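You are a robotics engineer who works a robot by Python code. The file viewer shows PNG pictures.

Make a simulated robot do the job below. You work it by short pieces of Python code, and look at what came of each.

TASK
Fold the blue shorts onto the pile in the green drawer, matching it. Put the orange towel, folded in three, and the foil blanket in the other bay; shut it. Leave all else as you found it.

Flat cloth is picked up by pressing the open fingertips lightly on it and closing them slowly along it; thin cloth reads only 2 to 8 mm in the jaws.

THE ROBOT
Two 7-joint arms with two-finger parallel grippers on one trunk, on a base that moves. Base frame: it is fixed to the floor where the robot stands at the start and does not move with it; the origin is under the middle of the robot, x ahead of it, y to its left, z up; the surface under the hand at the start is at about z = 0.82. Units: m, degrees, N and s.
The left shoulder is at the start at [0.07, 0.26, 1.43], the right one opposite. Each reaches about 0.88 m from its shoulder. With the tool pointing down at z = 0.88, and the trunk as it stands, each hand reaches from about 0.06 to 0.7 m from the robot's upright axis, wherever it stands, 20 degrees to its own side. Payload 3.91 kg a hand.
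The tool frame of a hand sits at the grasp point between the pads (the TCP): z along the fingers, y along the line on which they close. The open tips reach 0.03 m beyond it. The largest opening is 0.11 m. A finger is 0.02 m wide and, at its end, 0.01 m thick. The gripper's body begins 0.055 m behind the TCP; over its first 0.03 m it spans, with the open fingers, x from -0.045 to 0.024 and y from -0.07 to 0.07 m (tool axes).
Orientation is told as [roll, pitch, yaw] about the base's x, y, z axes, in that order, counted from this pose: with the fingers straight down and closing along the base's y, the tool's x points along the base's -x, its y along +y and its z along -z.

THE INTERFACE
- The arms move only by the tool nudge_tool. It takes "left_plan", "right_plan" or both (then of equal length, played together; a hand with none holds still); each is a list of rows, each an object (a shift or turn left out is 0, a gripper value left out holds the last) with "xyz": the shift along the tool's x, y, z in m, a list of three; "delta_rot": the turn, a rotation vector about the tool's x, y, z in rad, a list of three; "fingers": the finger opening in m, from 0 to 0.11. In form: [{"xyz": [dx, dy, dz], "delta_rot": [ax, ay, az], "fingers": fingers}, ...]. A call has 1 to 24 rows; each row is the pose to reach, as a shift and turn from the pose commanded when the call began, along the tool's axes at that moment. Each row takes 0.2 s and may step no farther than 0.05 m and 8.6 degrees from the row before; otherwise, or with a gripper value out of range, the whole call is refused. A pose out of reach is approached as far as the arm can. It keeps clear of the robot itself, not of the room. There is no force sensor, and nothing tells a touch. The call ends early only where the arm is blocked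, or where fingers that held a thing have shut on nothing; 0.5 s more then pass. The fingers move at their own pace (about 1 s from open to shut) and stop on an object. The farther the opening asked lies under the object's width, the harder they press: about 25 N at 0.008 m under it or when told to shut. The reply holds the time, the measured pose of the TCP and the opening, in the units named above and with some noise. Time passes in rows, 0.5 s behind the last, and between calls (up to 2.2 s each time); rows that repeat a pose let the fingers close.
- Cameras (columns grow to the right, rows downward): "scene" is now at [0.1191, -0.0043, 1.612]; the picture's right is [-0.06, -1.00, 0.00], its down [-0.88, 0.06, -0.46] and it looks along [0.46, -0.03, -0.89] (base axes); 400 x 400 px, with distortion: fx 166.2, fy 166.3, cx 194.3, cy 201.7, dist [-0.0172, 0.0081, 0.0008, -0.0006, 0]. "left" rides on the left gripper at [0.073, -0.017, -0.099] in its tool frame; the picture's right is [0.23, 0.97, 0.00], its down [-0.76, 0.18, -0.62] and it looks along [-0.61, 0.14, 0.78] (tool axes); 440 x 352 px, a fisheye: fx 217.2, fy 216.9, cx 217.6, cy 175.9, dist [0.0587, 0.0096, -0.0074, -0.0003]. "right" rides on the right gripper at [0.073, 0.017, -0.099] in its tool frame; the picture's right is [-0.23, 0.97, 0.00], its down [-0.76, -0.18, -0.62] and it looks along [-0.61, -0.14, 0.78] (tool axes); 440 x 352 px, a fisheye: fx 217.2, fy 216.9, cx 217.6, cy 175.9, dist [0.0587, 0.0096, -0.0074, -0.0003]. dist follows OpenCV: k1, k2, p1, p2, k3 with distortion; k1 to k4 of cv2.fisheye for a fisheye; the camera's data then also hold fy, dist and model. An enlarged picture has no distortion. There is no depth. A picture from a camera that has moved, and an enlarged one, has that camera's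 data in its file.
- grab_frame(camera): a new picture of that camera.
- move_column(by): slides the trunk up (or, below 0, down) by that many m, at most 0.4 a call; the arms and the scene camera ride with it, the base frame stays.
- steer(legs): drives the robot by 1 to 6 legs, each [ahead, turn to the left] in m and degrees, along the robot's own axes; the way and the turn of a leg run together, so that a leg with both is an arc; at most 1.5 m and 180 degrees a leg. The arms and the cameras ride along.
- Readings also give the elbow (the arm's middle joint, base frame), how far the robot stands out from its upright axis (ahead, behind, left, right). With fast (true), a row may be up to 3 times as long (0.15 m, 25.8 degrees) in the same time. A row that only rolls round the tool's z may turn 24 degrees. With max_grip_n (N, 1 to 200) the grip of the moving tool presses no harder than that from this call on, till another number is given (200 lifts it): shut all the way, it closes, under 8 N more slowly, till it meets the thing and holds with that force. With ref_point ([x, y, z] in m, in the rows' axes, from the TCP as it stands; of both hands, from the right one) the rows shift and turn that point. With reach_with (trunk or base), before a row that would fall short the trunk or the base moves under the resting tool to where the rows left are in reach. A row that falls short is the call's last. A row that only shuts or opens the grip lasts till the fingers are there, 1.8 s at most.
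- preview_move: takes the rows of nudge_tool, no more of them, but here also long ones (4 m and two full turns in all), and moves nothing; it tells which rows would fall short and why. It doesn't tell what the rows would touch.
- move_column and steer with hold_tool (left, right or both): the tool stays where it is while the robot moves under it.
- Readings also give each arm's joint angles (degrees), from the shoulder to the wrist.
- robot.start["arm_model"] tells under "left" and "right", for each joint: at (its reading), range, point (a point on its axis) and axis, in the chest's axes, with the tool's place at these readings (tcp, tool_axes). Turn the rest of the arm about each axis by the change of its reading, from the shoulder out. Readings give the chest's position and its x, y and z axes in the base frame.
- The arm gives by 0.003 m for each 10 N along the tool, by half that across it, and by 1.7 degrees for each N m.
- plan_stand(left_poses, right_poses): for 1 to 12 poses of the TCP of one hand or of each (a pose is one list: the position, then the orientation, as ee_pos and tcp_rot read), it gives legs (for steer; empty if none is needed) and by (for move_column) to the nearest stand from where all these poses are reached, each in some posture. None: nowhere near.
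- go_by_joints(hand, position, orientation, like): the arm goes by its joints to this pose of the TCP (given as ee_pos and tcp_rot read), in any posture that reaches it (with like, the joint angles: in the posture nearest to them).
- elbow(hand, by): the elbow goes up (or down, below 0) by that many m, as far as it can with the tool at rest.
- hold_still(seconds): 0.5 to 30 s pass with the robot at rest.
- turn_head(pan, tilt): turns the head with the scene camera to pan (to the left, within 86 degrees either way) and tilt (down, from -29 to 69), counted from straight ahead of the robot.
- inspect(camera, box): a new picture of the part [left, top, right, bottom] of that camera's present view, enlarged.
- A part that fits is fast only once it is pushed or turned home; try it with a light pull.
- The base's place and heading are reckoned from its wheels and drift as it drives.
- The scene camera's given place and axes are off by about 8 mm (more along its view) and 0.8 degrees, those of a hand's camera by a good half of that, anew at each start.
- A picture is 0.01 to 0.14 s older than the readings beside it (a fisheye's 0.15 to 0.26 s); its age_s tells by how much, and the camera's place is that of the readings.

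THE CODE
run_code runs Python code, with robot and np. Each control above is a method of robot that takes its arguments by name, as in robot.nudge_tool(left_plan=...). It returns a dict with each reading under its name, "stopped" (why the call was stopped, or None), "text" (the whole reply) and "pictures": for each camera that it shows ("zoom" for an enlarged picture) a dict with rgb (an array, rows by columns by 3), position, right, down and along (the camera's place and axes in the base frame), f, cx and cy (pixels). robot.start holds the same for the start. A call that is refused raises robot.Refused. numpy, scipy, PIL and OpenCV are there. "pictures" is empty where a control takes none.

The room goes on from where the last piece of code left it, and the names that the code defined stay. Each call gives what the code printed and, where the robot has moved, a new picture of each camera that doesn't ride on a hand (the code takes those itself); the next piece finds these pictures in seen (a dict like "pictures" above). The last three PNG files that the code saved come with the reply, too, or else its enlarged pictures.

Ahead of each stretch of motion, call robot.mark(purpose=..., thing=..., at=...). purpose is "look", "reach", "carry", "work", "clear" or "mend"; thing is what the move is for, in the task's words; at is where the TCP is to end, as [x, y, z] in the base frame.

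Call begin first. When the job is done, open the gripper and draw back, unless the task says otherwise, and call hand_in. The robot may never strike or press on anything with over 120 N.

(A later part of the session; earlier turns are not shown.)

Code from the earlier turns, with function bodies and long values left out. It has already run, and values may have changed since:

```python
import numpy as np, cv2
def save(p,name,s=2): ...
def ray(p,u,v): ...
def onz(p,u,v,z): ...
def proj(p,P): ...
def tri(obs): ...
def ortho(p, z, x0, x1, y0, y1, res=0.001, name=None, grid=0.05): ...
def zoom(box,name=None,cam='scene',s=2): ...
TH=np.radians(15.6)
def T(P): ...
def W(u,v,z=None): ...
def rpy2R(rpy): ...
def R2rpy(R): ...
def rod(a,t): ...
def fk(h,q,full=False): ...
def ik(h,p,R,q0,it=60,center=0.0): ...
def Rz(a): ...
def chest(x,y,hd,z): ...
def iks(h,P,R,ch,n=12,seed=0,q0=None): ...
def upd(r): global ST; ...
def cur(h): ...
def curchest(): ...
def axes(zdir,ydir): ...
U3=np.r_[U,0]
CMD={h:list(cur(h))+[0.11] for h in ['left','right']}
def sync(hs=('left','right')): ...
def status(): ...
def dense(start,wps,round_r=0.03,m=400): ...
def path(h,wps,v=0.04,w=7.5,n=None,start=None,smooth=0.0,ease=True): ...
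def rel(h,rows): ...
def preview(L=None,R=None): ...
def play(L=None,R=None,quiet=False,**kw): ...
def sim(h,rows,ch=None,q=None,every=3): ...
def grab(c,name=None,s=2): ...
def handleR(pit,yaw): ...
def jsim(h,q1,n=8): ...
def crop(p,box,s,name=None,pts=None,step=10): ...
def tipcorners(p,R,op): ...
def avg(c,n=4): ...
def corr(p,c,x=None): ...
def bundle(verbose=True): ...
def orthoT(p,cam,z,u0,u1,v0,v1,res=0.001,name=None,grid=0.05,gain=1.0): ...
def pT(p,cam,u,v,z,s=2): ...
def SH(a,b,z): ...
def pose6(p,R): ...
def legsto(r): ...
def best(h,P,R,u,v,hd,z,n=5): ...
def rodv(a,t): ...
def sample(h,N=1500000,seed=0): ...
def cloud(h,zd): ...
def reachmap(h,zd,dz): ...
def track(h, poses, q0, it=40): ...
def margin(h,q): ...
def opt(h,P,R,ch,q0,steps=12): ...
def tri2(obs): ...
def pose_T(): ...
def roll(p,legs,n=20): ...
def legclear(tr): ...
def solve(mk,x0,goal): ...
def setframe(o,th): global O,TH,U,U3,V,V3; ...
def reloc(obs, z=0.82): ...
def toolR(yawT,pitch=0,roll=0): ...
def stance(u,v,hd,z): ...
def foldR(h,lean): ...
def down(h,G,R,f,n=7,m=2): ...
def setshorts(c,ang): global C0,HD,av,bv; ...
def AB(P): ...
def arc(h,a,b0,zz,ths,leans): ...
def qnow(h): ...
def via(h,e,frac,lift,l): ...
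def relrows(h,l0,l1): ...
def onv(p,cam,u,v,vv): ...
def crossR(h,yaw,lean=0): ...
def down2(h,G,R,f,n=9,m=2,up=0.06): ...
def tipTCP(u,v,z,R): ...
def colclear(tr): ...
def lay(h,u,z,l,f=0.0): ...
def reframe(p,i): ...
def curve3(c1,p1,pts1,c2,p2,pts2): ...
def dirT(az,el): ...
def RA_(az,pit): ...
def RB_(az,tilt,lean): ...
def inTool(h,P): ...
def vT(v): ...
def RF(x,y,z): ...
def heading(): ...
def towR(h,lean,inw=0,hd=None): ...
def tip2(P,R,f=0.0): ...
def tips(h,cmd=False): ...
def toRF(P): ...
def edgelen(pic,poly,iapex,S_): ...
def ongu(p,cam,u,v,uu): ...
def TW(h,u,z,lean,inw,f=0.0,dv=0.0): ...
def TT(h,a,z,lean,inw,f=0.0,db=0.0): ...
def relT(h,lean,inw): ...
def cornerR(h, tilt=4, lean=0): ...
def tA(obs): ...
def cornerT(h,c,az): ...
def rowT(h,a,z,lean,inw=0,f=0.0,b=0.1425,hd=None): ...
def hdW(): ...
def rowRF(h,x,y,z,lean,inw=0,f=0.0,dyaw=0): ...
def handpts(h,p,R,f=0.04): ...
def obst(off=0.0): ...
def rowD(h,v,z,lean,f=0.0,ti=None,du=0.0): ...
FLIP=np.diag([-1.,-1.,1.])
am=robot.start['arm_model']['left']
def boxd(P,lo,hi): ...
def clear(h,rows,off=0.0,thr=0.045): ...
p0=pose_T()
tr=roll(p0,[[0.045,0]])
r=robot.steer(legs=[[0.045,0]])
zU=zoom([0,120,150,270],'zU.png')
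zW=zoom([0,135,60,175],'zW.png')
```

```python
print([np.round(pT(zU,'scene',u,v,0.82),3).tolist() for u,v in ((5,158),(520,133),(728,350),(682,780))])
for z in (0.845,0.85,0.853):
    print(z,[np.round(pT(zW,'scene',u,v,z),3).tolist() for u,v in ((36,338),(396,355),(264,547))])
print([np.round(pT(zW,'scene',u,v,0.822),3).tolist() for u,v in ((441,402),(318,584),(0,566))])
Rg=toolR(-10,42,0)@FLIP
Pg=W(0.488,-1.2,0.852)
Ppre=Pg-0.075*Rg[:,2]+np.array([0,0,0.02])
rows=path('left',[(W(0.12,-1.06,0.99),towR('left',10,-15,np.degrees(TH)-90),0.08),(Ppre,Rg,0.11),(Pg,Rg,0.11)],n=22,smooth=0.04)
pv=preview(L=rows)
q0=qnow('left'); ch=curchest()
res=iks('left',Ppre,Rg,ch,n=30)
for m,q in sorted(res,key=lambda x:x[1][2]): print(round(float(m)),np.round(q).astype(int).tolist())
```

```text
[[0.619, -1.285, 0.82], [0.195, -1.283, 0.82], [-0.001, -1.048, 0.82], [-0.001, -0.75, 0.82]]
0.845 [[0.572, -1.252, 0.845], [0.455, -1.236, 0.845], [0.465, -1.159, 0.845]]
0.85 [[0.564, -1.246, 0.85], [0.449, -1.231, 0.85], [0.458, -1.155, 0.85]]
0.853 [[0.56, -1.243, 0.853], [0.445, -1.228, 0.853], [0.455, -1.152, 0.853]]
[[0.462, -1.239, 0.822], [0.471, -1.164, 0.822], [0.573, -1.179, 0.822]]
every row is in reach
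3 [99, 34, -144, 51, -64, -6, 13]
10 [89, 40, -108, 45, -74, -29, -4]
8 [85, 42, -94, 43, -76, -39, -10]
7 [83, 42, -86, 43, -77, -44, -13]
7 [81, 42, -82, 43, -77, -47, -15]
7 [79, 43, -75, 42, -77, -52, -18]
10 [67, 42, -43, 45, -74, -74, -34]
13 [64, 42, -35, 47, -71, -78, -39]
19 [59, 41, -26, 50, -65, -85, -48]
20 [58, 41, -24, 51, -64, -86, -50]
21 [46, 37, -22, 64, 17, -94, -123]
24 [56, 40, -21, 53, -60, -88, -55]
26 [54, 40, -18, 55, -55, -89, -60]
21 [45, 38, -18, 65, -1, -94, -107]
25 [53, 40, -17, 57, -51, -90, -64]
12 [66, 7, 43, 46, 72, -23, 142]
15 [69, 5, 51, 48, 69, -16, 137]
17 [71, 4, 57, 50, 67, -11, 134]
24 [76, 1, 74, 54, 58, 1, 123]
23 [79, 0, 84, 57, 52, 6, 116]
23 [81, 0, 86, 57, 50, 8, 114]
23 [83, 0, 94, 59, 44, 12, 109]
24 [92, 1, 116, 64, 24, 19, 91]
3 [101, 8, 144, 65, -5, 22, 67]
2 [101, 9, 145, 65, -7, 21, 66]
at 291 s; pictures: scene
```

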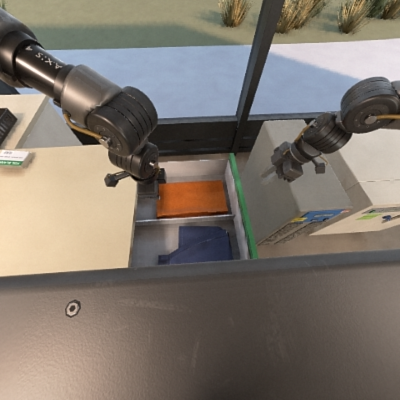

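```python
Rg=toolR(-9,42,0)@FLIP
Pg=W(0.492,-1.205,0.853)
Ppre=Pg-0.055*Rg[:,2]+np.array([0,0,0.02])
CMD['left'][2]=0.05
Rm=toolR(-5,18,0)@FLIP
rows=path('left',[(W(0.14,-1.07,0.975),Rm,0.08),(W(0.36,-1.17,0.955),toolR(-9,38,0)@FLIP,0.11),(Ppre,Rg,0.11)],n=19,smooth=0.04)
print(clear('left',rows))
pv=preview(L=rows+[(Pg,Rg,0.11)])
if 'every row' in str(pv):
    play(L=rows)
    gl=grab('left','gl.png')
    zW=zoom([0,120,80,185],'zW.png')
```

```text
{}
left hand would fall short: row 20 (row 20: joint 3 at its end (1 is at the shoulder); short by 0.013 m and 0.0 degrees; another posture of the arm reaches the last pose; with reach_with the robot looks for a place from which the rows are in reach)
at 291 s; pictures: scene
```

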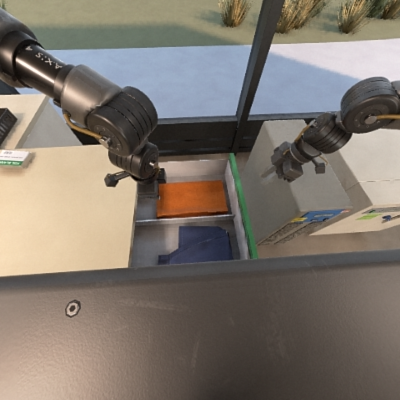

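```python
def mk(yaw,pit,Pg):
    Rg=toolR(yaw,pit,0)@FLIP
    Ppre=Pg-0.055*Rg[:,2]+np.array([0,0,0.02])
    rows=path('left',[(W(0.14,-1.07,0.975),Rm,0.08),(W(0.36,-1.17,0.955),toolR(yaw,pit-4,0)@FLIP,0.11),(Ppre,Rg,0.11)],n=19,smooth=0.04)
    return rows,Rg,Ppre
for yaw,pit in ((-12,46),(-13,50),(-15,48),(-12,54)):
    Pg=W(0.49,-1.205,0.85)
    rows,Rg,Ppre=mk(yaw,pit,Pg)
    print(yaw,pit,end=' ')
    pv=preview(L=rows+[((Pg+Ppre)/2,Rg,0.11),(Pg,Rg,0.11),(W(0.498,-1.212,0.85),Rg,0.11),(W(0.506,-1.219,0.85),Rg,0.11),(W(0.514,-1.226,0.85),Rg,0.11)])
```

```text
-12 46 left hand would fall short: row 22 (row 22: the arm is stretched; short by 0.009 m and 0.0 degrees; another posture of the arm reaches the last pose; with reach_with the robot looks for a place from which the rows are in reach)
-13 50 every row is in reach
-15 48 left hand would fall short: row 23 (row 23: the arm is stretched; short by 0.008 m and 0.0 degrees; another posture of the arm reaches the last pose; with reach_with the robot looks for a place from which the rows are in reach)
-12 54 every row is in reach
at 291 s; pictures: scene
```

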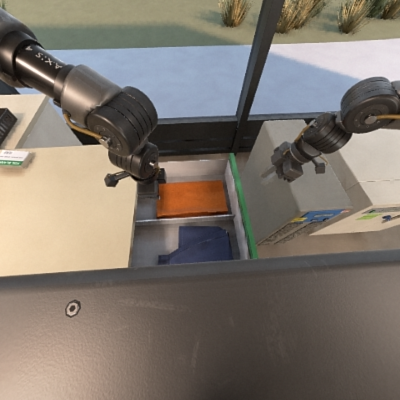

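```python
Pg=W(0.49,-1.205,0.85)
rows,Rg,Ppre=mk(-12,50,Pg)
for u,yaw in ((-0.13,0),(-0.16,0),(-0.2,0),(-0.2,-90)):
    Rp=toolR(yaw,50,0)@FLIP
    v=-1.055 if yaw==0 else -1.035
    tail=[(Pg,Rg,0.11),(W(0.44,-1.18,0.93),Rg,0.08),(W(0.1,-1.09,0.93),toolR(yaw/2-3,50,0)@FLIP,0.08),(W(u,v,0.90),Rp,0.08),(W(u,v,0.80),Rp,0.08),(W(u,v,0.712),Rp,0.1)]
    print(u,yaw,clear('left',tail[3:]),end=' ')
    pv=preview(L=rows[1::2]+[rows[-1]]+tail)
    print('   ',[(round(float(m)),np.round(q).astype(int).tolist()) for m,q in iks('left',tail[-1][0],Rp,curchest(),n=8)[:3]])
```

```text
-0.13 0 {('body', 'div'): 0.038, ('fing', 'div'): 0.041} left hand would fall short: row 14, 15, 16 (row 14: joint 2, 3, 5 at its end (1 is at the shoulder); short by 0.094 m and 2.0 degrees; no clear posture reaches the last pose from here; it does with the tool turned by [-10.0, 8.0, -8.0] degrees about the base axes; with reach_with the robot looks for a place from which the rows are in reach)
    [(2, [45, -19, -44, 25, -52, -113, 4]), (2, [42, -21, -82, 25, 53, -113, -86]), (2, [42, -21, -82, 25, 53, -113, -86])]
-0.16 0 {('body', 'div'): 0.038, ('fing', 'div'): 0.041} left hand would fall short: row 14, 15, 16 (row 14: joint 3, 5 at its end (1 is at the shoulder); short by 0.133 m and 2.0 degrees; no clear posture reaches the last pose from here; it does with the tool turned by [-10.0, 8.0, -8.0] degrees about the base axes; with reach_with the robot looks for a place from which the rows are in reach)
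    [(2, [42, -19, -60, 34, -9, -113, -32]), (2, [42, -21, -73, 30, 26, -112, -62]), (2, [42, -19, -60, 34, -9, -113, -32])]
-0.2 0 {('body', 'div'): 0.038, ('fing', 'div'): 0.041} left hand would fall short: row 14, 15, 16 (row 14: joint 3, 5 at its end (1 is at the shoulder); short by 0.174 m and 2.0 degrees; no clear posture reaches the last pose from here; it does with the tool turned by [-20.0, 16.0, -16.0] degrees about the base axes; with reach_with the robot looks for a place from which the rows are in reach)
    []
-0.2 -90 {('body', 'div'): 0.017, ('body', 'shorts'): 0.029} every row is in reach
    [(16, [62, -5, -118, 85, -68, -76, 6]), (14, [34, 4, -102, 85, 70, -73, -147]), (10, [25, 3, -87, 85, 71, -63, -162])]
at 291 s; pictures: scene
```

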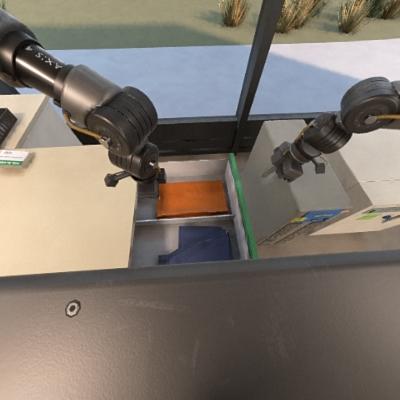

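```python
pv=preview(L=rows+[((Pg+Ppre)/2,Rg,0.11),(Pg,Rg,0.11)])
if 'every row' in str(pv):
    play(L=rows)
    gl=grab('left','gl.png')
    zW=zoom([0,110,90,185],'zW.png')
```

```text
every row is in reach
left T [ 0.449 -1.198  0.904] W [ 1.184 -0.763  0.904] rpy [-0.4, 49.8, -174.2] open 0.1085 err [ 0.2 -1.5 -1. ] 0.3 q [90.4, 36.7, -126.6, 47.2, -66.3, -25.6, 5.1] elbT [ 0.266 -0.948  1.185]
right T [-0.472 -0.993  0.913] W [ 0.245 -0.854  0.913] rpy [0.0, -21.8, 8.2] open 0.0209 err [ 0.4 -1.7 -1. ] 0.1 q [97.0, 56.6, -109.8, 122.6, -55.2, 1.9, 73.8] elbT [-0.76  -0.851  1.22 ]
base [0.3684, -0.3556, -72.3] [-0.2   -0.558] chest z 1.2015 out [0.71, 0.28, 0.69, 0.63] t 295.5 stopped None
at 295 s; pictures: scene, gl.png, zW.png
```

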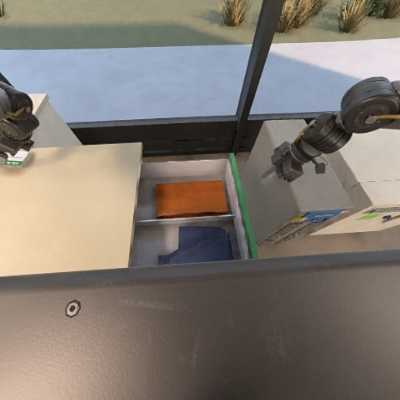

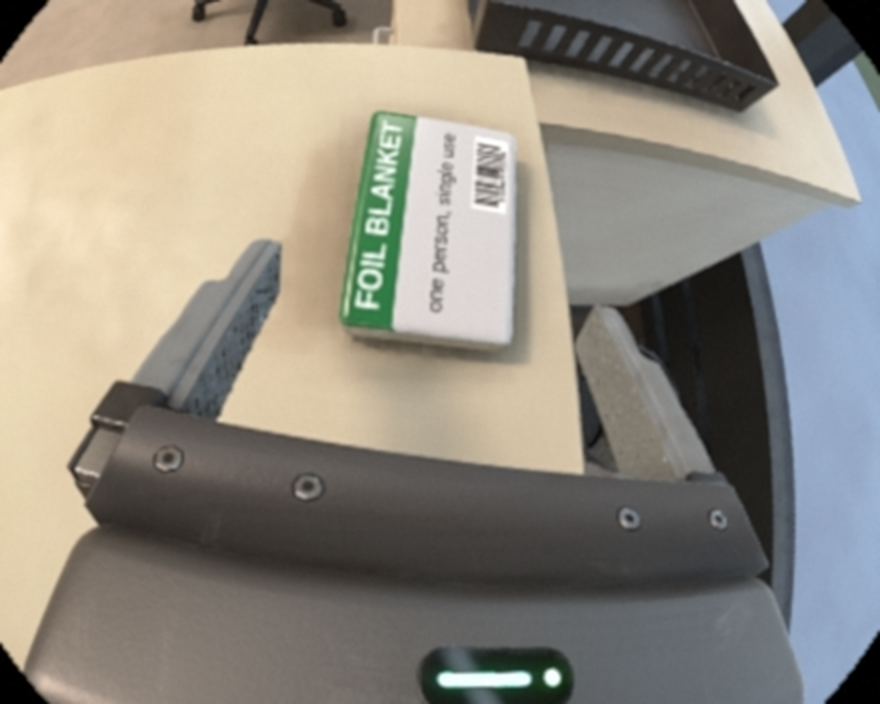

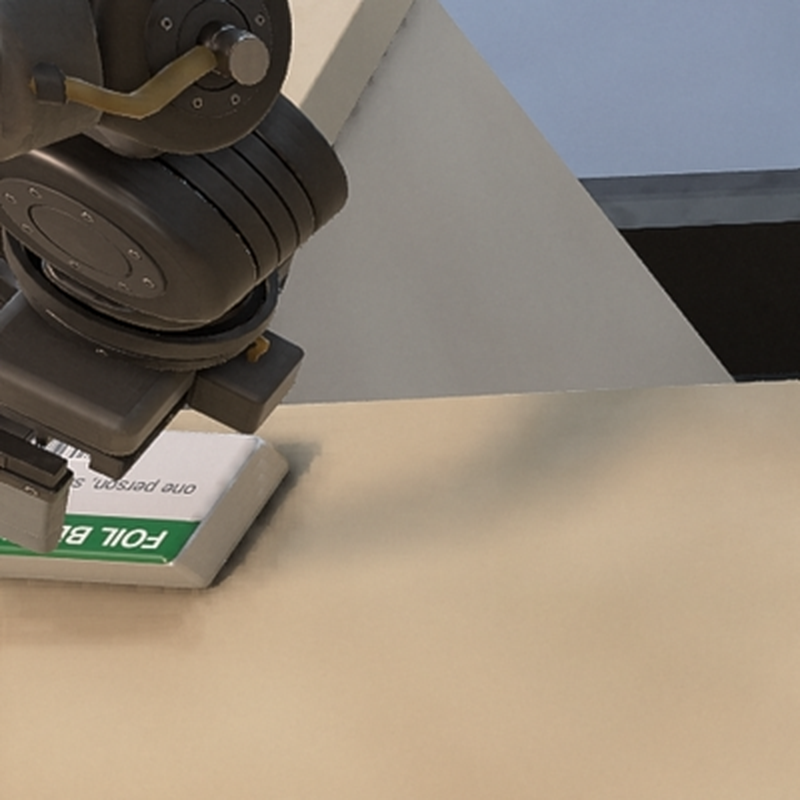

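```python
print(tri2([('scene',zW,260,436),('left',gl,513,344)]), tri2([('scene',zW,171,565),('left',gl,339,325)]))
for z in (0.84,0.845):
    C=np.array([pT(gl,'left',u,v,z) for u,v in ((339,325),(513,344),(518,133),(372,110))])
    d=(C[2]+C[3]-C[0]-C[1])/2
    print(z,np.round(C,3).tolist(),np.round(C.mean(0),3),round(np.degrees(np.arctan2(d[1],d[0])),1),round(np.linalg.norm(d),3),round(np.linalg.norm(C[0]-C[1]),3),round(np.linalg.norm(C[2]-C[3]),3))
print(np.round(pT(gl,'left',525,57,0.82),3),np.round(pT(gl,'left',583,470,0.82),3))
```

```text
(array([ 0.462, -1.243,  0.839]), array([0.0006, 0.0006])) (array([ 0.473, -1.166,  0.838]), array([0.0007, 0.0007]))
0.84 [[0.472, -1.166, 0.84], [0.462, -1.243, 0.84], [0.579, -1.261, 0.84], [0.588, -1.182, 0.84]] [ 0.525 -1.213  0.84 ] -8.3 0.118 0.078 0.08
0.845 [[0.471, -1.166, 0.845], [0.461, -1.241, 0.845], [0.575, -1.258, 0.845], [0.584, -1.181, 0.845]] [ 0.523 -1.212  0.845] -8.0 0.115 0.076 0.078
[ 0.667 -1.286  0.82 ] [ 0.399 -1.284  0.82 ]
at 295 s; pictures: none, as the robot has not moved
```

```python
Rg=toolR(-9.5,50,0)@FLIP
Pg=W(0.499,-1.209,0.8505)
rows=path('left',[(W(0.485,-1.207,0.872),Rg,0.11),(Pg,Rg,0.11)],n=7,smooth=0.01)
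rows=[(p,R,f) for (p,R,_),f in zip(rows,[0.11,0.11,0.11,0.108,0.104,0.10,0.097])]
rows.append((Pg,Rg,0.0))
pv=preview(L=rows)
if 'every row' in str(pv):
    play(L=rows,max_grip_n=6)
    gl=grab('left','gl.png')
```

```text
every row is in reach
left T [ 0.499 -1.211  0.849] W [ 1.236 -0.759  0.849] rpy [0.0, 50.1, -171.2] open 0.0803 err [ 0.7 -1.7 -1.2] 0.2 q [72.0, 30.0, -83.1, 7.0, -41.7, -39.9, -44.6] elbT [ 0.222 -0.957  1.099]
right T [-0.472 -0.993  0.913] W [ 0.245 -0.854  0.913] rpy [0.0, -21.8, 8.2] open 0.0209 err [ 0.4 -1.6 -0.9] 0.1 q [97.0, 56.5, -109.8, 122.6, -55.2, 1.9, 73.8] elbT [-0.76  -0.851  1.22 ]
base [0.3684, -0.3556, -72.3] [-0.2   -0.558] chest z 1.2018 out [0.71, 0.28, 0.74, 0.63] t 298.7 stopped None
at 299 s; pictures: scene, gl.png
```

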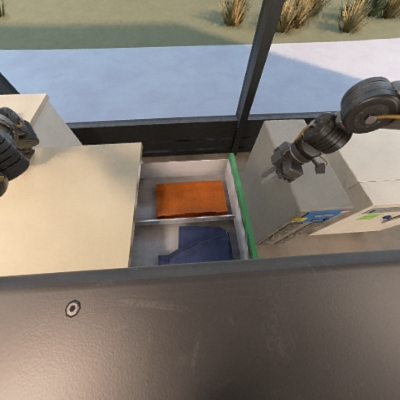

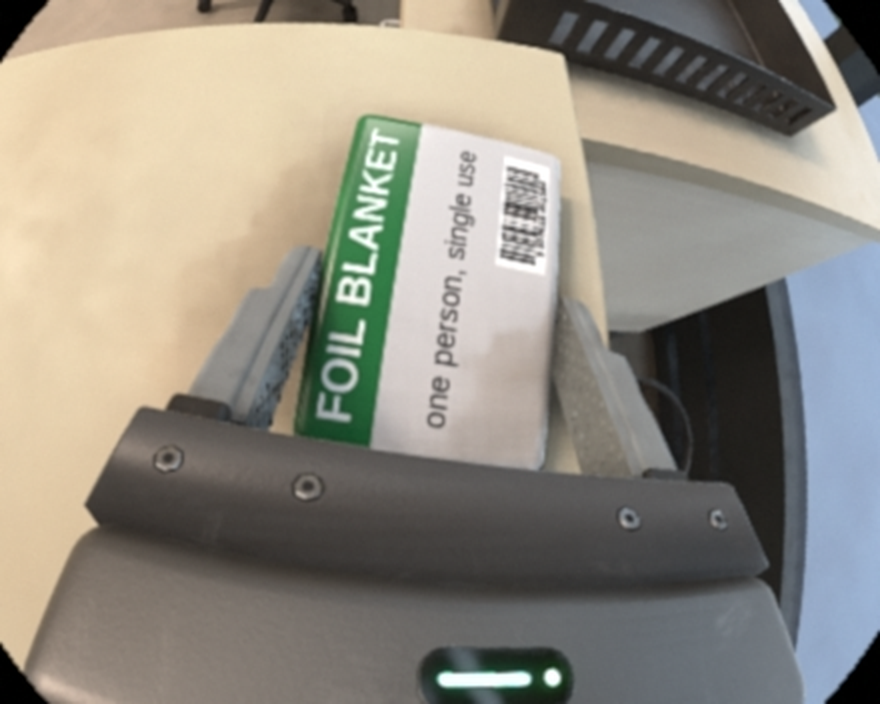

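```python
CMD['left'][2]=0.0
Rp=toolR(-90,49,0)@FLIP
rows1=path('left',[(W(0.47,-1.2,0.895),Rg,0.0),(W(0.36,-1.165,0.925),toolR(-18,50,0)@FLIP,0.0),(W(0.08,-1.085,0.93),toolR(-52,50,0)@FLIP,0.0),(W(-0.16,-1.04,0.90),toolR(-86,49,0)@FLIP,0.0),(W(-0.2,-1.03,0.83),Rp,0.0),(W(-0.2,-1.03,0.775),Rp,0.0)],n=24,smooth=0.03)
print([np.round(T(p),3).tolist() for p,R,f in rows1])
print(clear('left',[(p,R,0.08) for p,R,f in rows1]))
pv=preview(L=rows1)
pv=preview(L=rows1[1::2]+[(W(-0.2,-1.03,0.708),Rp,0.0)])
```

```text
[[0.489, -1.206, 0.866], [0.469, -1.2, 0.895], [0.435, -1.189, 0.905], [0.401, -1.178, 0.914], [0.367, -1.167, 0.923], [0.332, -1.157, 0.926], [0.296, -1.147, 0.926], [0.261, -1.137, 0.927], [0.226, -1.127, 0.927], [0.19, -1.117, 0.928], [0.155, -1.106, 0.929], [0.119, -1.096, 0.929], [0.084, -1.086, 0.93], [0.048, -1.079, 0.926], [0.012, -1.072, 0.922], [-0.024, -1.066, 0.917], [-0.059, -1.059, 0.913], [-0.095, -1.052, 0.908], [-0.131, -1.045, 0.904], [-0.164, -1.039, 0.894], [-0.182, -1.035, 0.862], [-0.2, -1.03, 0.83], [-0.2, -1.03, 0.793], [-0.2, -1.03, 0.775]]
{('fing', 'table'): 0.019}
every row is in reach
every row is in reach
at 299 s; pictures: scene
```

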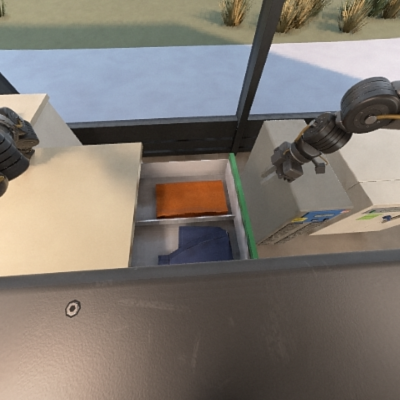

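```python
first=(W(0.497,-1.2085,0.858),Rg,0.0)
rows1=[first]+path('left',[(W(0.47,-1.2,0.895),Rg,0.0),(W(0.36,-1.165,0.925),toolR(-18,50,0)@FLIP,0.0),(W(0.08,-1.085,0.93),toolR(-52,50,0)@FLIP,0.0),(W(-0.16,-1.04,0.90),toolR(-86,49,0)@FLIP,0.0),(W(-0.2,-1.03,0.83),Rp,0.0),(W(-0.2,-1.03,0.775),Rp,0.0)],n=23,smooth=0.03,start=first)
pv=preview(L=rows1)
if 'every row' in str(pv):
    robot.mark(purpose='carry',thing='foil blanket',at=[float(x) for x in W(-0.2,-1.03,0.71)])
    play(L=rows1)
    gl=grab('left','gl.png'); gr=grab('right','gr.png')
    zV=zoom([120,130,280,270],'zV.png')
```

```text
every row is in reach
left T [-0.2   -1.031  0.774] W [ 0.515 -0.806  0.774] rpy [0.0, 48.8, 108.4] open 0.0801 err [ 0.4 -1.3 -1.1] 0.4 q [80.8, -21.7, -138.1, 96.3, -81.2, -53.1, 48.0] elbT [-0.1   -0.962  1.125]
right T [-0.472 -0.993  0.913] W [ 0.245 -0.854  0.913] rpy [0.0, -21.8, 8.2] open 0.0209 err [ 0.3 -1.7 -1. ] 0.1 q [97.0, 56.6, -109.8, 122.6, -55.2, 1.8, 73.8] elbT [-0.76  -0.851  1.22 ]
base [0.3684, -0.3556, -72.3] [-0.2   -0.558] chest z 1.202 out [0.51, 0.28, 0.33, 0.63] t 304.1 stopped None
at 304 s; pictures: scene, gl.png, gr.png, zV.png
```

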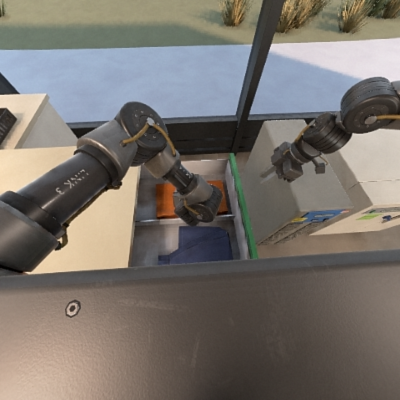

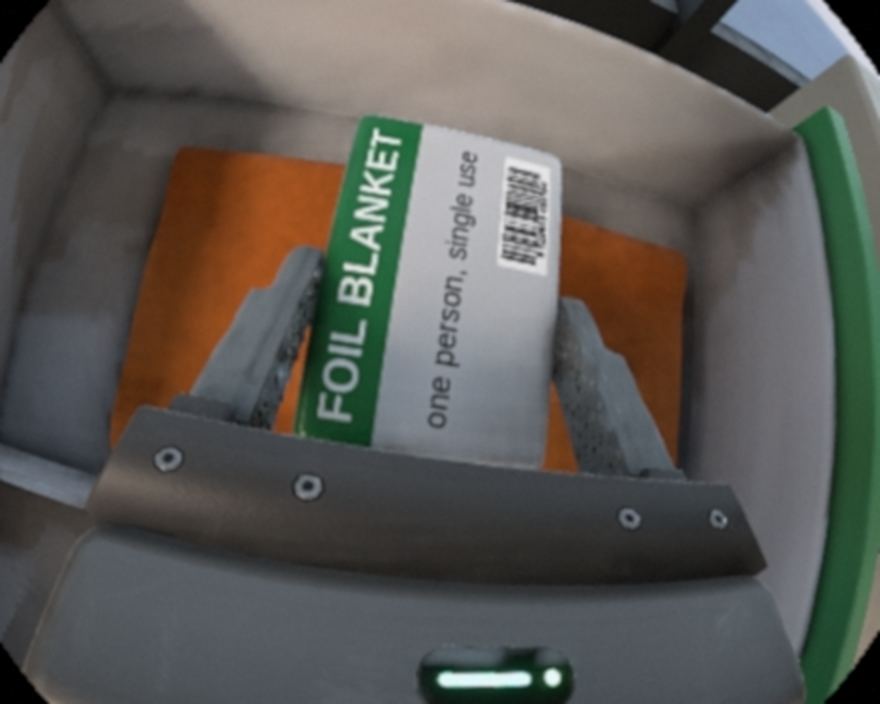

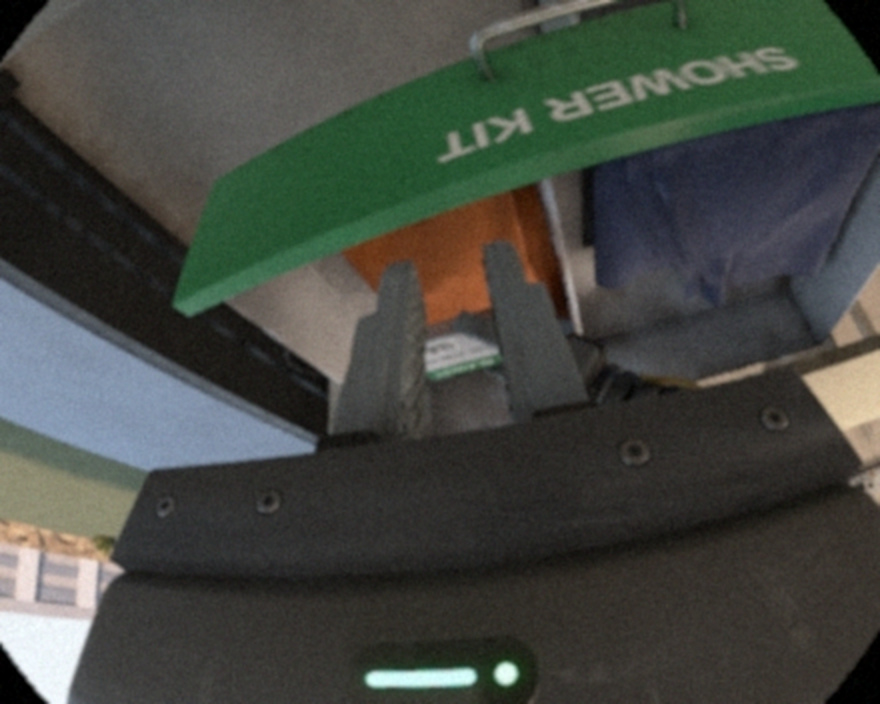

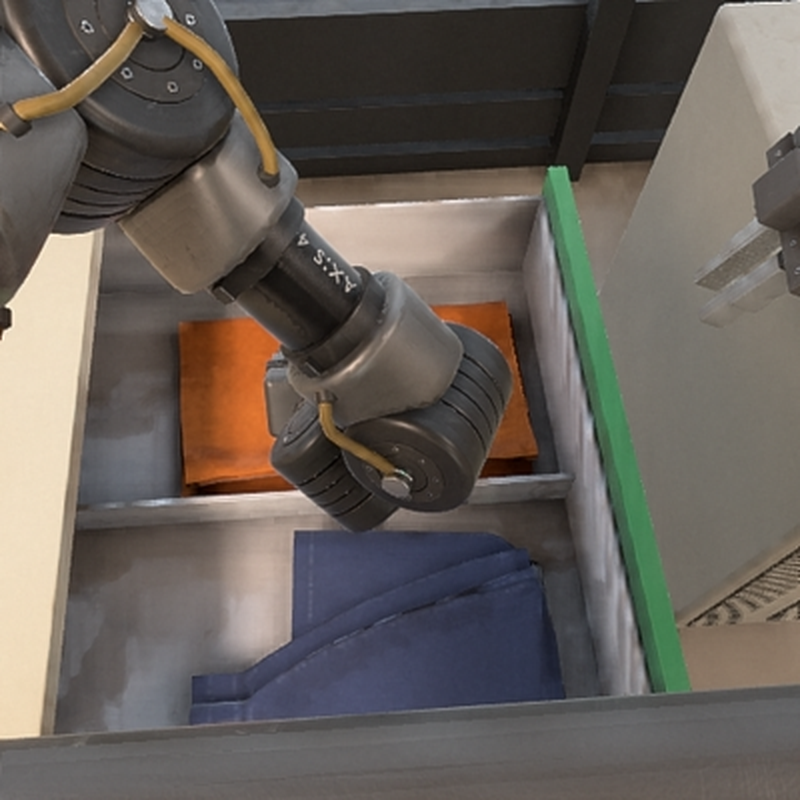

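```python
print([np.round(pT(gl,'left',u,v,z),3).tolist() for u,v,z in ((180,147,0.678),(686,253,0.68),(50,475,0.71))])
print([np.round(pT(zV,'scene',u,v,z),3).tolist() for u,v,z in ((180,322,0.678),(506,302,0.68),(200,497,0.71),(540,476,0.71),(186,487,0.682),(537,455,0.682))])
Rp2=toolR(-90,48.5,0)@FLIP
rows=path('left',[(W(-0.2,-1.037,0.735),Rp2,0.0),(W(-0.2,-1.037,0.7105),Rp2,0.0)],n=6,smooth=0.005)
print([np.round(T(p),3).tolist() for p,R,f in rows],clear('left',[(p,R,0.1) for p,R,f in rows]))
pv=preview(L=rows)
if 'every row' in str(pv):
    play(L=rows)
    gl=grab('left','gl.png'); gr=grab('right','gr.png')
```

```text
[[-0.045, -1.141, 0.678], [-0.369, -1.145, 0.68], [-0.044, -0.955, 0.71]]
[[-0.046, -1.146, 0.678], [-0.372, -1.145, 0.68], [-0.076, -0.945, 0.71], [-0.367, -0.943, 0.71], [-0.058, -0.967, 0.682], [-0.375, -0.975, 0.682]]
[[-0.2, -1.031, 0.769], [-0.2, -1.033, 0.756], [-0.2, -1.036, 0.743], [-0.2, -1.037, 0.73], [-0.2, -1.037, 0.717], [-0.2, -1.037, 0.71]] {('body', 'div'): 0.019, ('body', 'shorts'): 0.032}
every row is in reach
left T [-0.2   -1.038  0.71 ] W [ 0.517 -0.812  0.71 ] rpy [0.0, 48.7, 107.9] open 0.0801 err [-0.  -1.  -0.8] 0.3 q [67.7, -11.5, -129.1, 84.7, -69.4, -66.5, 19.5] elbT [-0.04  -0.958  1.045]
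right T [-0.472 -0.993  0.913] W [ 0.245 -0.854  0.913] rpy [0.0, -21.8, 8.2] open 0.0209 err [ 0.4 -1.8 -1.1] 0.1 q [97.0, 56.6, -109.8, 122.6, -55.2, 1.8, 73.8] elbT [-0.76  -0.851  1.22 ]
base [0.3684, -0.3556, -72.3] [-0.2   -0.558] chest z 1.2021 out [0.51, 0.28, 0.33, 0.63] t 305.7 stopped None
at 306 s; pictures: scene, gl.png, gr.png
```

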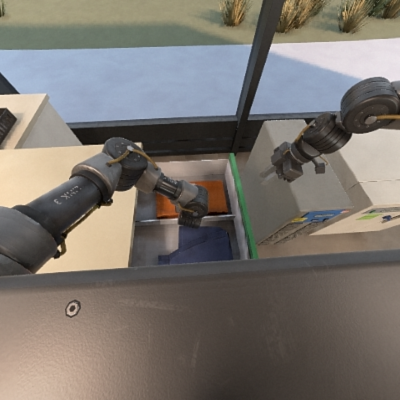

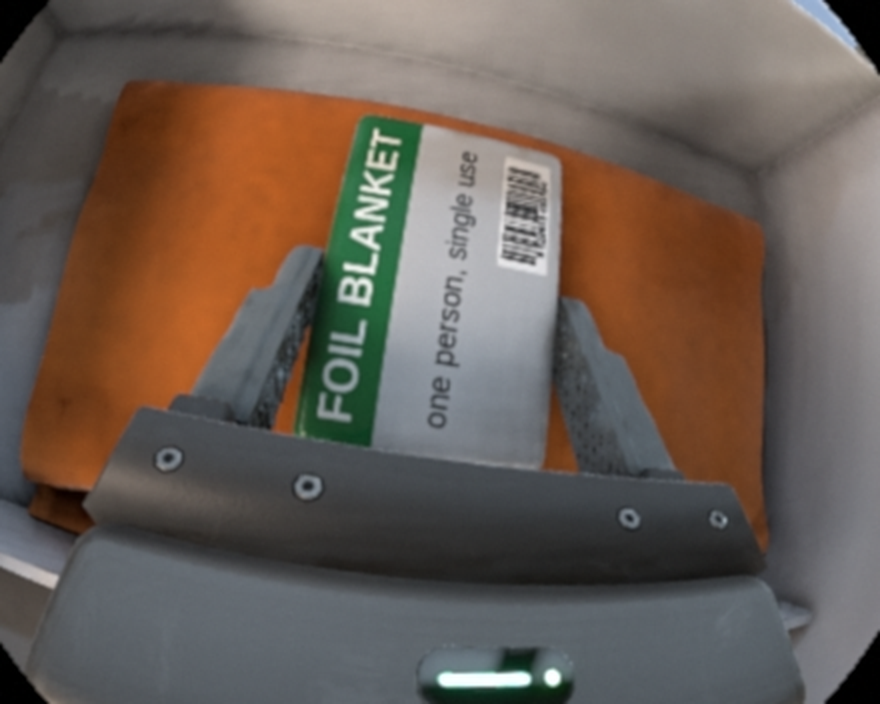

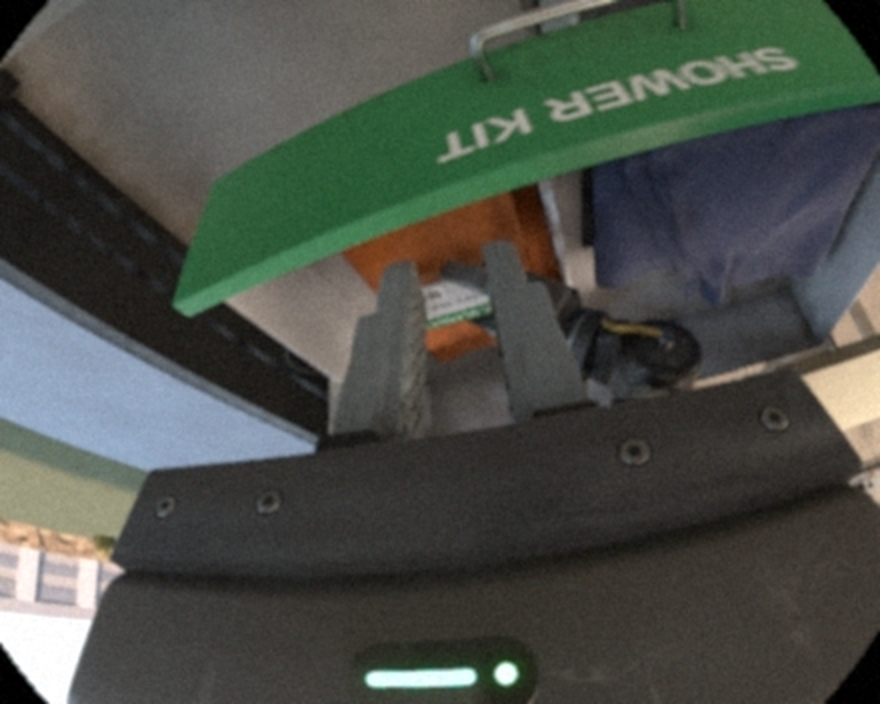

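```python
p1=W(-0.2,-1.037,0.709)
rows=[(p1,Rp2,0.0),(p1,Rp2,0.102),(W(-0.2,-1.037,0.716),Rp2,0.102),(W(-0.2,-1.036,0.732),Rp2,0.102)]
rows+=path('left',[(W(-0.19,-1.035,0.83),toolR(-88,44,0)@FLIP,0.102),(W(-0.10,-1.05,0.94),toolR(-84,38,0)@FLIP,0.102),(W(0.07,-1.08,0.97),toolR(-80,34,0)@FLIP,0.102)],n=13,smooth=0.03,start=rows[-1],ease=False)
print(clear('left',rows))
pv=preview(L=rows)
if 'every row' in str(pv):
    robot.mark(purpose='clear',thing='foil blanket',at=[float(x) for x in rows[-1][0]])
    play(L=rows)
    zV=zoom([125,140,255,270],'zV.png')
    gr=grab('right','gr.png')
```

```text
{('body', 'div'): 0.019, ('body', 'shorts'): 0.032}
every row is in reach
left T [ 0.071 -1.082  0.969] W [ 0.788 -0.77   0.969] rpy [0.0, 34.1, 118.0] open 0.1021 err [ 1.  -1.4 -1.2] 0.1 q [114.2, 32.7, -127.5, 128.5, -65.8, -31.6, 11.8] elbT [ 0.243 -0.939  1.321]
right T [-0.472 -0.993  0.913] W [ 0.245 -0.854  0.913] rpy [0.0, -21.8, 8.1] open 0.0209 err [ 0.4 -1.6 -1. ] 0.1 q [97.0, 56.6, -109.8, 122.6, -55.2, 1.8, 73.8] elbT [-0.76  -0.851  1.22 ]
base [0.3684, -0.3556, -72.3] [-0.2   -0.558] chest z 1.2018 out [0.56, 0.28, 0.52, 0.63] t 309.8 stopped None
at 310 s; pictures: scene, zV.png, gr.png
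```

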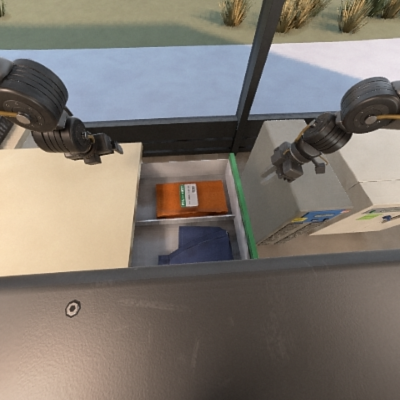

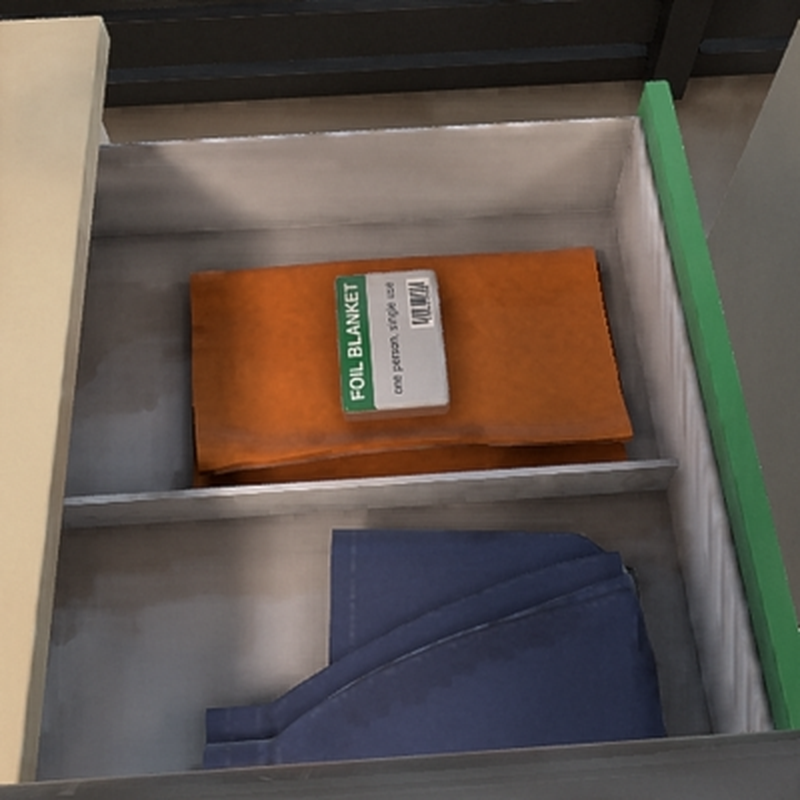

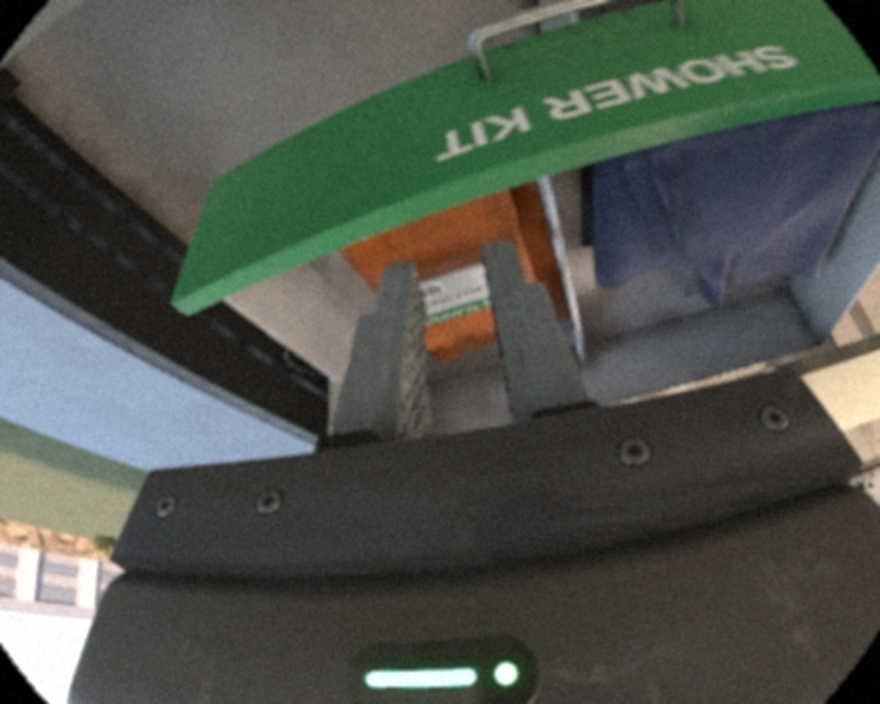

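```python
print([np.round(pT(zV,'scene',u,v,0.791),3).tolist() for u,v in ((646,84),(667,81),(798,620),(775,728))])
print(tri2([('scene',zV,667,81),('right',gr,172,303)]), tri2([('scene',zV,646,84),('right',gr,190,316)]))
print([np.round(pT(gr,'right',u,v,z),3).tolist() for u,v,z in ((172,303,0.791),(500,170,0.791),(870,85,0.791),(474,40,0.69),(487,79,0.69),(681,26,0.69))])
CMD['right'][2]=0.021
def pushrows(az,pit,v,z=0.748,u0=-0.455,u1=0.0,az1=None):
    az1=az if az1 is None else az1
    return [tip2(W(u,v,z),toolR(az+(az1-az)*i/9,pit,0),0.0) for i,u in enumerate(np.linspace(u0,u1,10))]
for v in (-0.9,-1.0):
  for az,az1,pit in ((-15,-15,60),(-30,-30,65),(-30,-15,65),(-40,-25,70)):
    rows=[tip2(W(-0.48,v,0.83),toolR(az,45,0),0.0)]+pushrows(az,pit,v,az1=az1)
    hp=handpts('right',*rows[-1][:2],0.0)
    print(v,az,az1,pit,{k:round(float(x[:,0].max()),3) for k,x in hp.items()},{k:round(float(x[:,2].min()),3) for k,x in hp.items()},end=' ')
    pv=preview(R=rows)
```

```text
[[-0.406, -1.214, 0.791], [-0.422, -1.216, 0.791], [-0.422, -0.808, 0.791], [-0.396, -0.751, 0.791]]
(array([-0.423, -1.218,  0.788]), array([0.0009, 0.0009])) (array([-0.406, -1.215,  0.79 ]), array([0.0002, 0.0002]))
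[[-0.426, -1.212, 0.791], [-0.421, -0.974, 0.791], [-0.418, -0.745, 0.791], [-0.451, -0.963, 0.69], [-0.421, -0.964, 0.69], [-0.42, -0.823, 0.69]]
-0.9 -15 -15 60 {'cam': -0.128, 'body': -0.031, 'fing': 0.007} {'cam': 0.725, 'body': 0.77, 'fing': 0.739} every row is in reach
-0.9 -30 -30 65 {'cam': -0.104, 'body': -0.015, 'fing': 0.009} {'cam': 0.709, 'body': 0.762, 'fing': 0.739} every row is in reach
-0.9 -30 -15 65 {'cam': -0.127, 'body': -0.038, 'fing': 0.007} {'cam': 0.709, 'body': 0.762, 'fing': 0.739} every row is in reach
-0.9 -40 -25 70 {'cam': -0.11, 'body': -0.029, 'fing': 0.007} {'cam': 0.694, 'body': 0.755, 'fing': 0.739} every row is in reach
-1.0 -15 -15 60 {'cam': -0.128, 'body': -0.031, 'fing': 0.007} {'cam': 0.725, 'body': 0.77, 'fing': 0.739} every row is in reach
-1.0 -30 -30 65 {'cam': -0.104, 'body': -0.015, 'fing': 0.009} {'cam': 0.709, 'body': 0.762, 'fing': 0.739} every row is in reach
-1.0 -30 -15 65 {'cam': -0.127, 'body': -0.038, 'fing': 0.007} {'cam': 0.709, 'body': 0.762, 'fing': 0.739} every row is in reach
-1.0 -40 -25 70 {'cam': -0.11, 'body': -0.029, 'fing': 0.007} {'cam': 0.694, 'body': 0.755, 'fing': 0.739} every row is in reach
at 310 s; pictures: scene
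```

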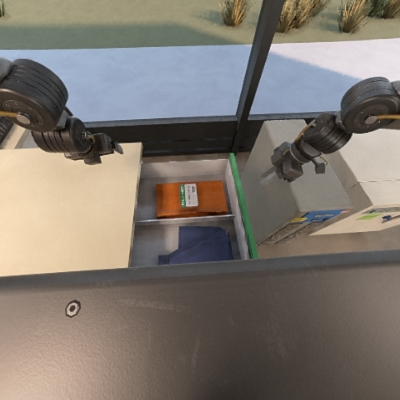

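```python
Rq=toolR(-15,62,0); vq=-0.92; zq=0.745
def prow(u): return tip2(W(u,vq,zq),Rq,0.0)
rowsA=path('right',[tip2(W(-0.475,-0.95,0.80),toolR(-14,50,0),0.004),prow(-0.455),prow(-0.437)],n=10,smooth=0.015)
us=[-0.432,-0.425,-0.415]+list(np.linspace(-0.398,-0.06,17))+[-0.043,-0.032,-0.026]
rowsB=[prow(u) for u in us]
print(clear('right',rowsA),[np.round(T(p+0.03*R[:,2]),3).tolist() for p,R,f in rowsA])
pv=preview(R=rowsA+rowsB[2::2])
if 'every row' in str(pv):
    robot.mark(purpose='reach',thing='green drawer',at=[float(x) for x in rowsA[-1][0]])
    play(R=rowsA)
    gr=grab('right','gr0.png')
    robot.mark(purpose='work',thing='green drawer',at=[float(x) for x in prow(-0.002)[0]])
    play(R=rowsB)
    print(T(tips('right')),T(tips('right',True)))
    gr=grab('right','gr.png')
    zV=zoom([90,130,230,270],'zV.png')
```

```text
{('fing', 'panel'): 0.003} [[-0.462, -0.989, 0.878], [-0.464, -0.982, 0.863], [-0.467, -0.974, 0.848], [-0.469, -0.967, 0.833], [-0.472, -0.959, 0.818], [-0.474, -0.952, 0.803], [-0.469, -0.941, 0.783], [-0.461, -0.929, 0.762], [-0.45, -0.92, 0.745], [-0.437, -0.92, 0.745]]
every row is in reach
left T [ 0.07  -1.082  0.969] W [ 0.788 -0.77   0.969] rpy [-0.1, 34.2, 118.0] open 0.1021 err [ 0.7 -1.6 -1.2] 0.2 q [114.2, 32.5, -127.5, 128.5, -65.9, -31.6, 12.1] elbT [ 0.242 -0.94   1.321]
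right T [-0.462 -0.915  0.758] W [ 0.23  -0.777  0.758] rpy [0.1, -61.9, 3.0] open 0.0 err [ 0.8 -1.5 -1. ] 0.1 q [53.6, 65.6, -115.4, 106.6, 6.4, 19.5, 40.6] elbT [-0.793 -0.758  1.083]
base [0.3684, -0.3556, -72.3] [-0.2   -0.558] chest z 1.2018 out [0.56, 0.28, 0.52, 0.67] t 312.3 stopped None
left T [ 0.069 -1.082  0.969] W [ 0.787 -0.77   0.969] rpy [-0.1, 34.2, 118.0] open 0.1021 err [-0.  -2.1 -1. ] 0.2 q [114.3, 32.5, -127.5, 128.5, -65.9, -31.5, 12.1] elbT [ 0.242 -0.94   1.321]
right T [-0.056 -0.916  0.759] W [ 0.617 -0.652  0.759] rpy [0.0, -61.7, 2.7] open 0.0 err [-3.  -4.2  0. ] 0.5 q [47.3, 12.4, -106.7, 99.5, 5.2, -26.5, 50.6] elbT [-0.513 -0.891  0.94 ]
base [0.3684, -0.3556, -72.3] [-0.2   -0.558] chest z 1.2014 out [0.56, 0.28, 0.52, 0.38] t 317.3 stopped None
[-0.03  -0.923  0.745] [-0.026 -0.92   0.745]
at 317 s; pictures: scene, gr0.png, gr.png, zV.png
```

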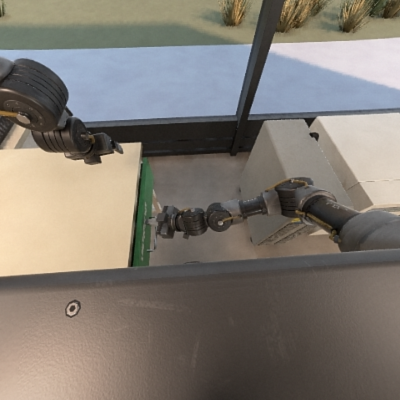

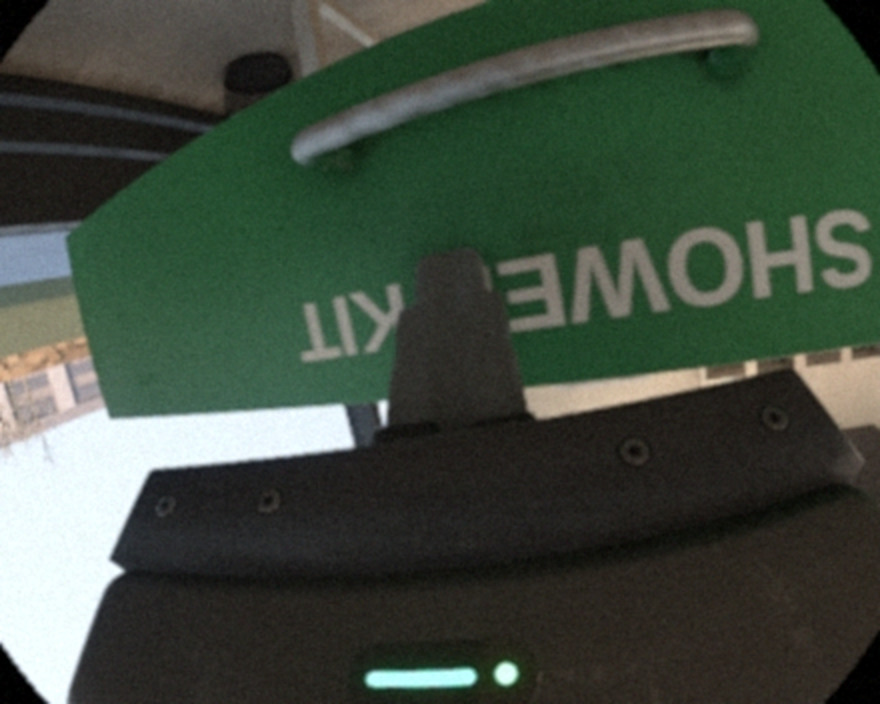

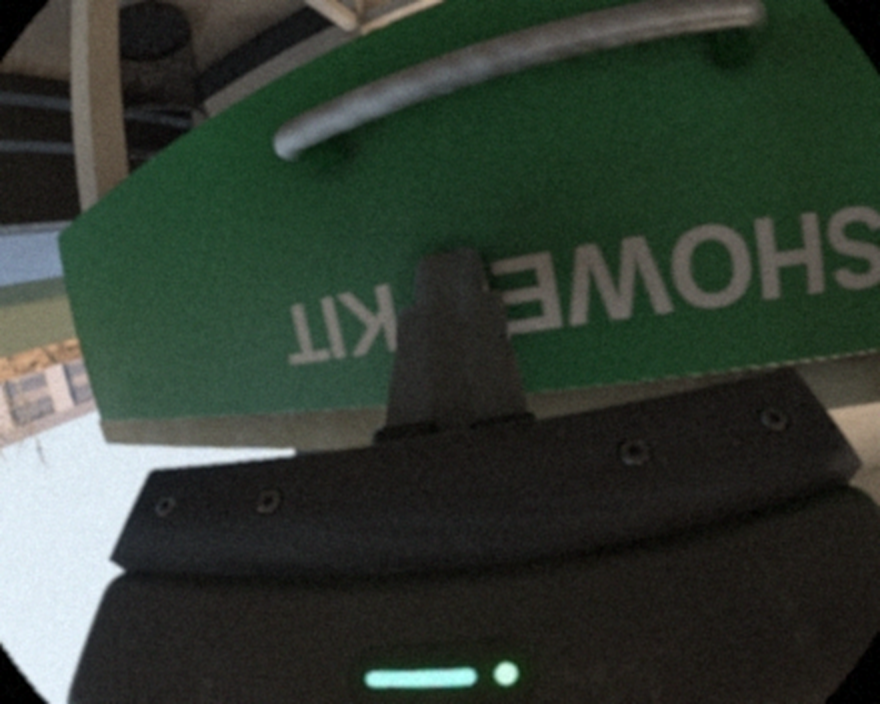

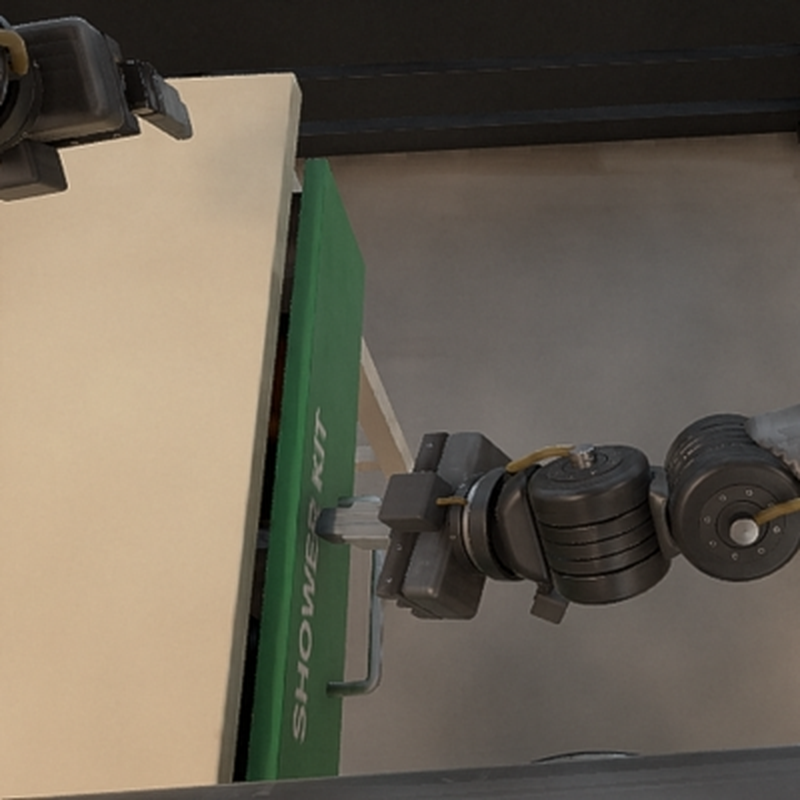

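```python
print([np.round(pT(zV,'scene',u,v,z),3).tolist() for u,v,z in ((327,159,0.791),(277,775,0.791),(293,73,0.82),(220,782,0.82))])
print(tri2([('scene',zV,327,159),('right',gr,101,420)]))
rows=[prow(u) for u in (-0.021,-0.015,-0.010,-0.005,-0.001,0.002)]
pv=preview(R=rows)
if 'every row' in str(pv):
    play(R=rows)
    print(T(tips('right')),T(tips('right',True)), np.round((tips('right')-tips('right',True))@U3*1000,1))
    gr=grab('right','gr.png')
    zV=zoom([90,130,230,270],'zV.png')
```

```text
[[-0.026, -1.217, 0.791], [-0.024, -0.755, 0.791], [-0.003, -1.282, 0.82], [-0.003, -0.75, 0.82]]
(array([-0.025, -1.219,  0.788]), array([0.0009, 0.0009]))
every row is in reach
left T [ 0.069 -1.082  0.969] W [ 0.787 -0.77   0.969] rpy [-0.2, 34.2, 118.0] open 0.1021 err [-0.3 -2.1 -1. ] 0.3 q [114.3, 32.5, -127.5, 128.5, -65.9, -31.6, 12.1] elbT [ 0.242 -0.94   1.321]
right T [-0.027 -0.916  0.759] W [ 0.644 -0.643  0.759] rpy [0.1, -61.9, 2.7] open 0.0 err [-2.7 -3.9 -0.2] 0.3 q [46.5, 8.4, -105.5, 95.8, 4.1, -26.9, 51.1] elbT [-0.486 -0.891  0.935]
base [0.3684, -0.3556, -72.3] [-0.2   -0.558] chest z 1.2014 out [0.56, 0.28, 0.52, 0.35] t 318.9 stopped None
[-0.002 -0.923  0.745] [ 0.002 -0.92   0.745] -3.8
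at 319 s; pictures: scene, gr.png, zV.png
```

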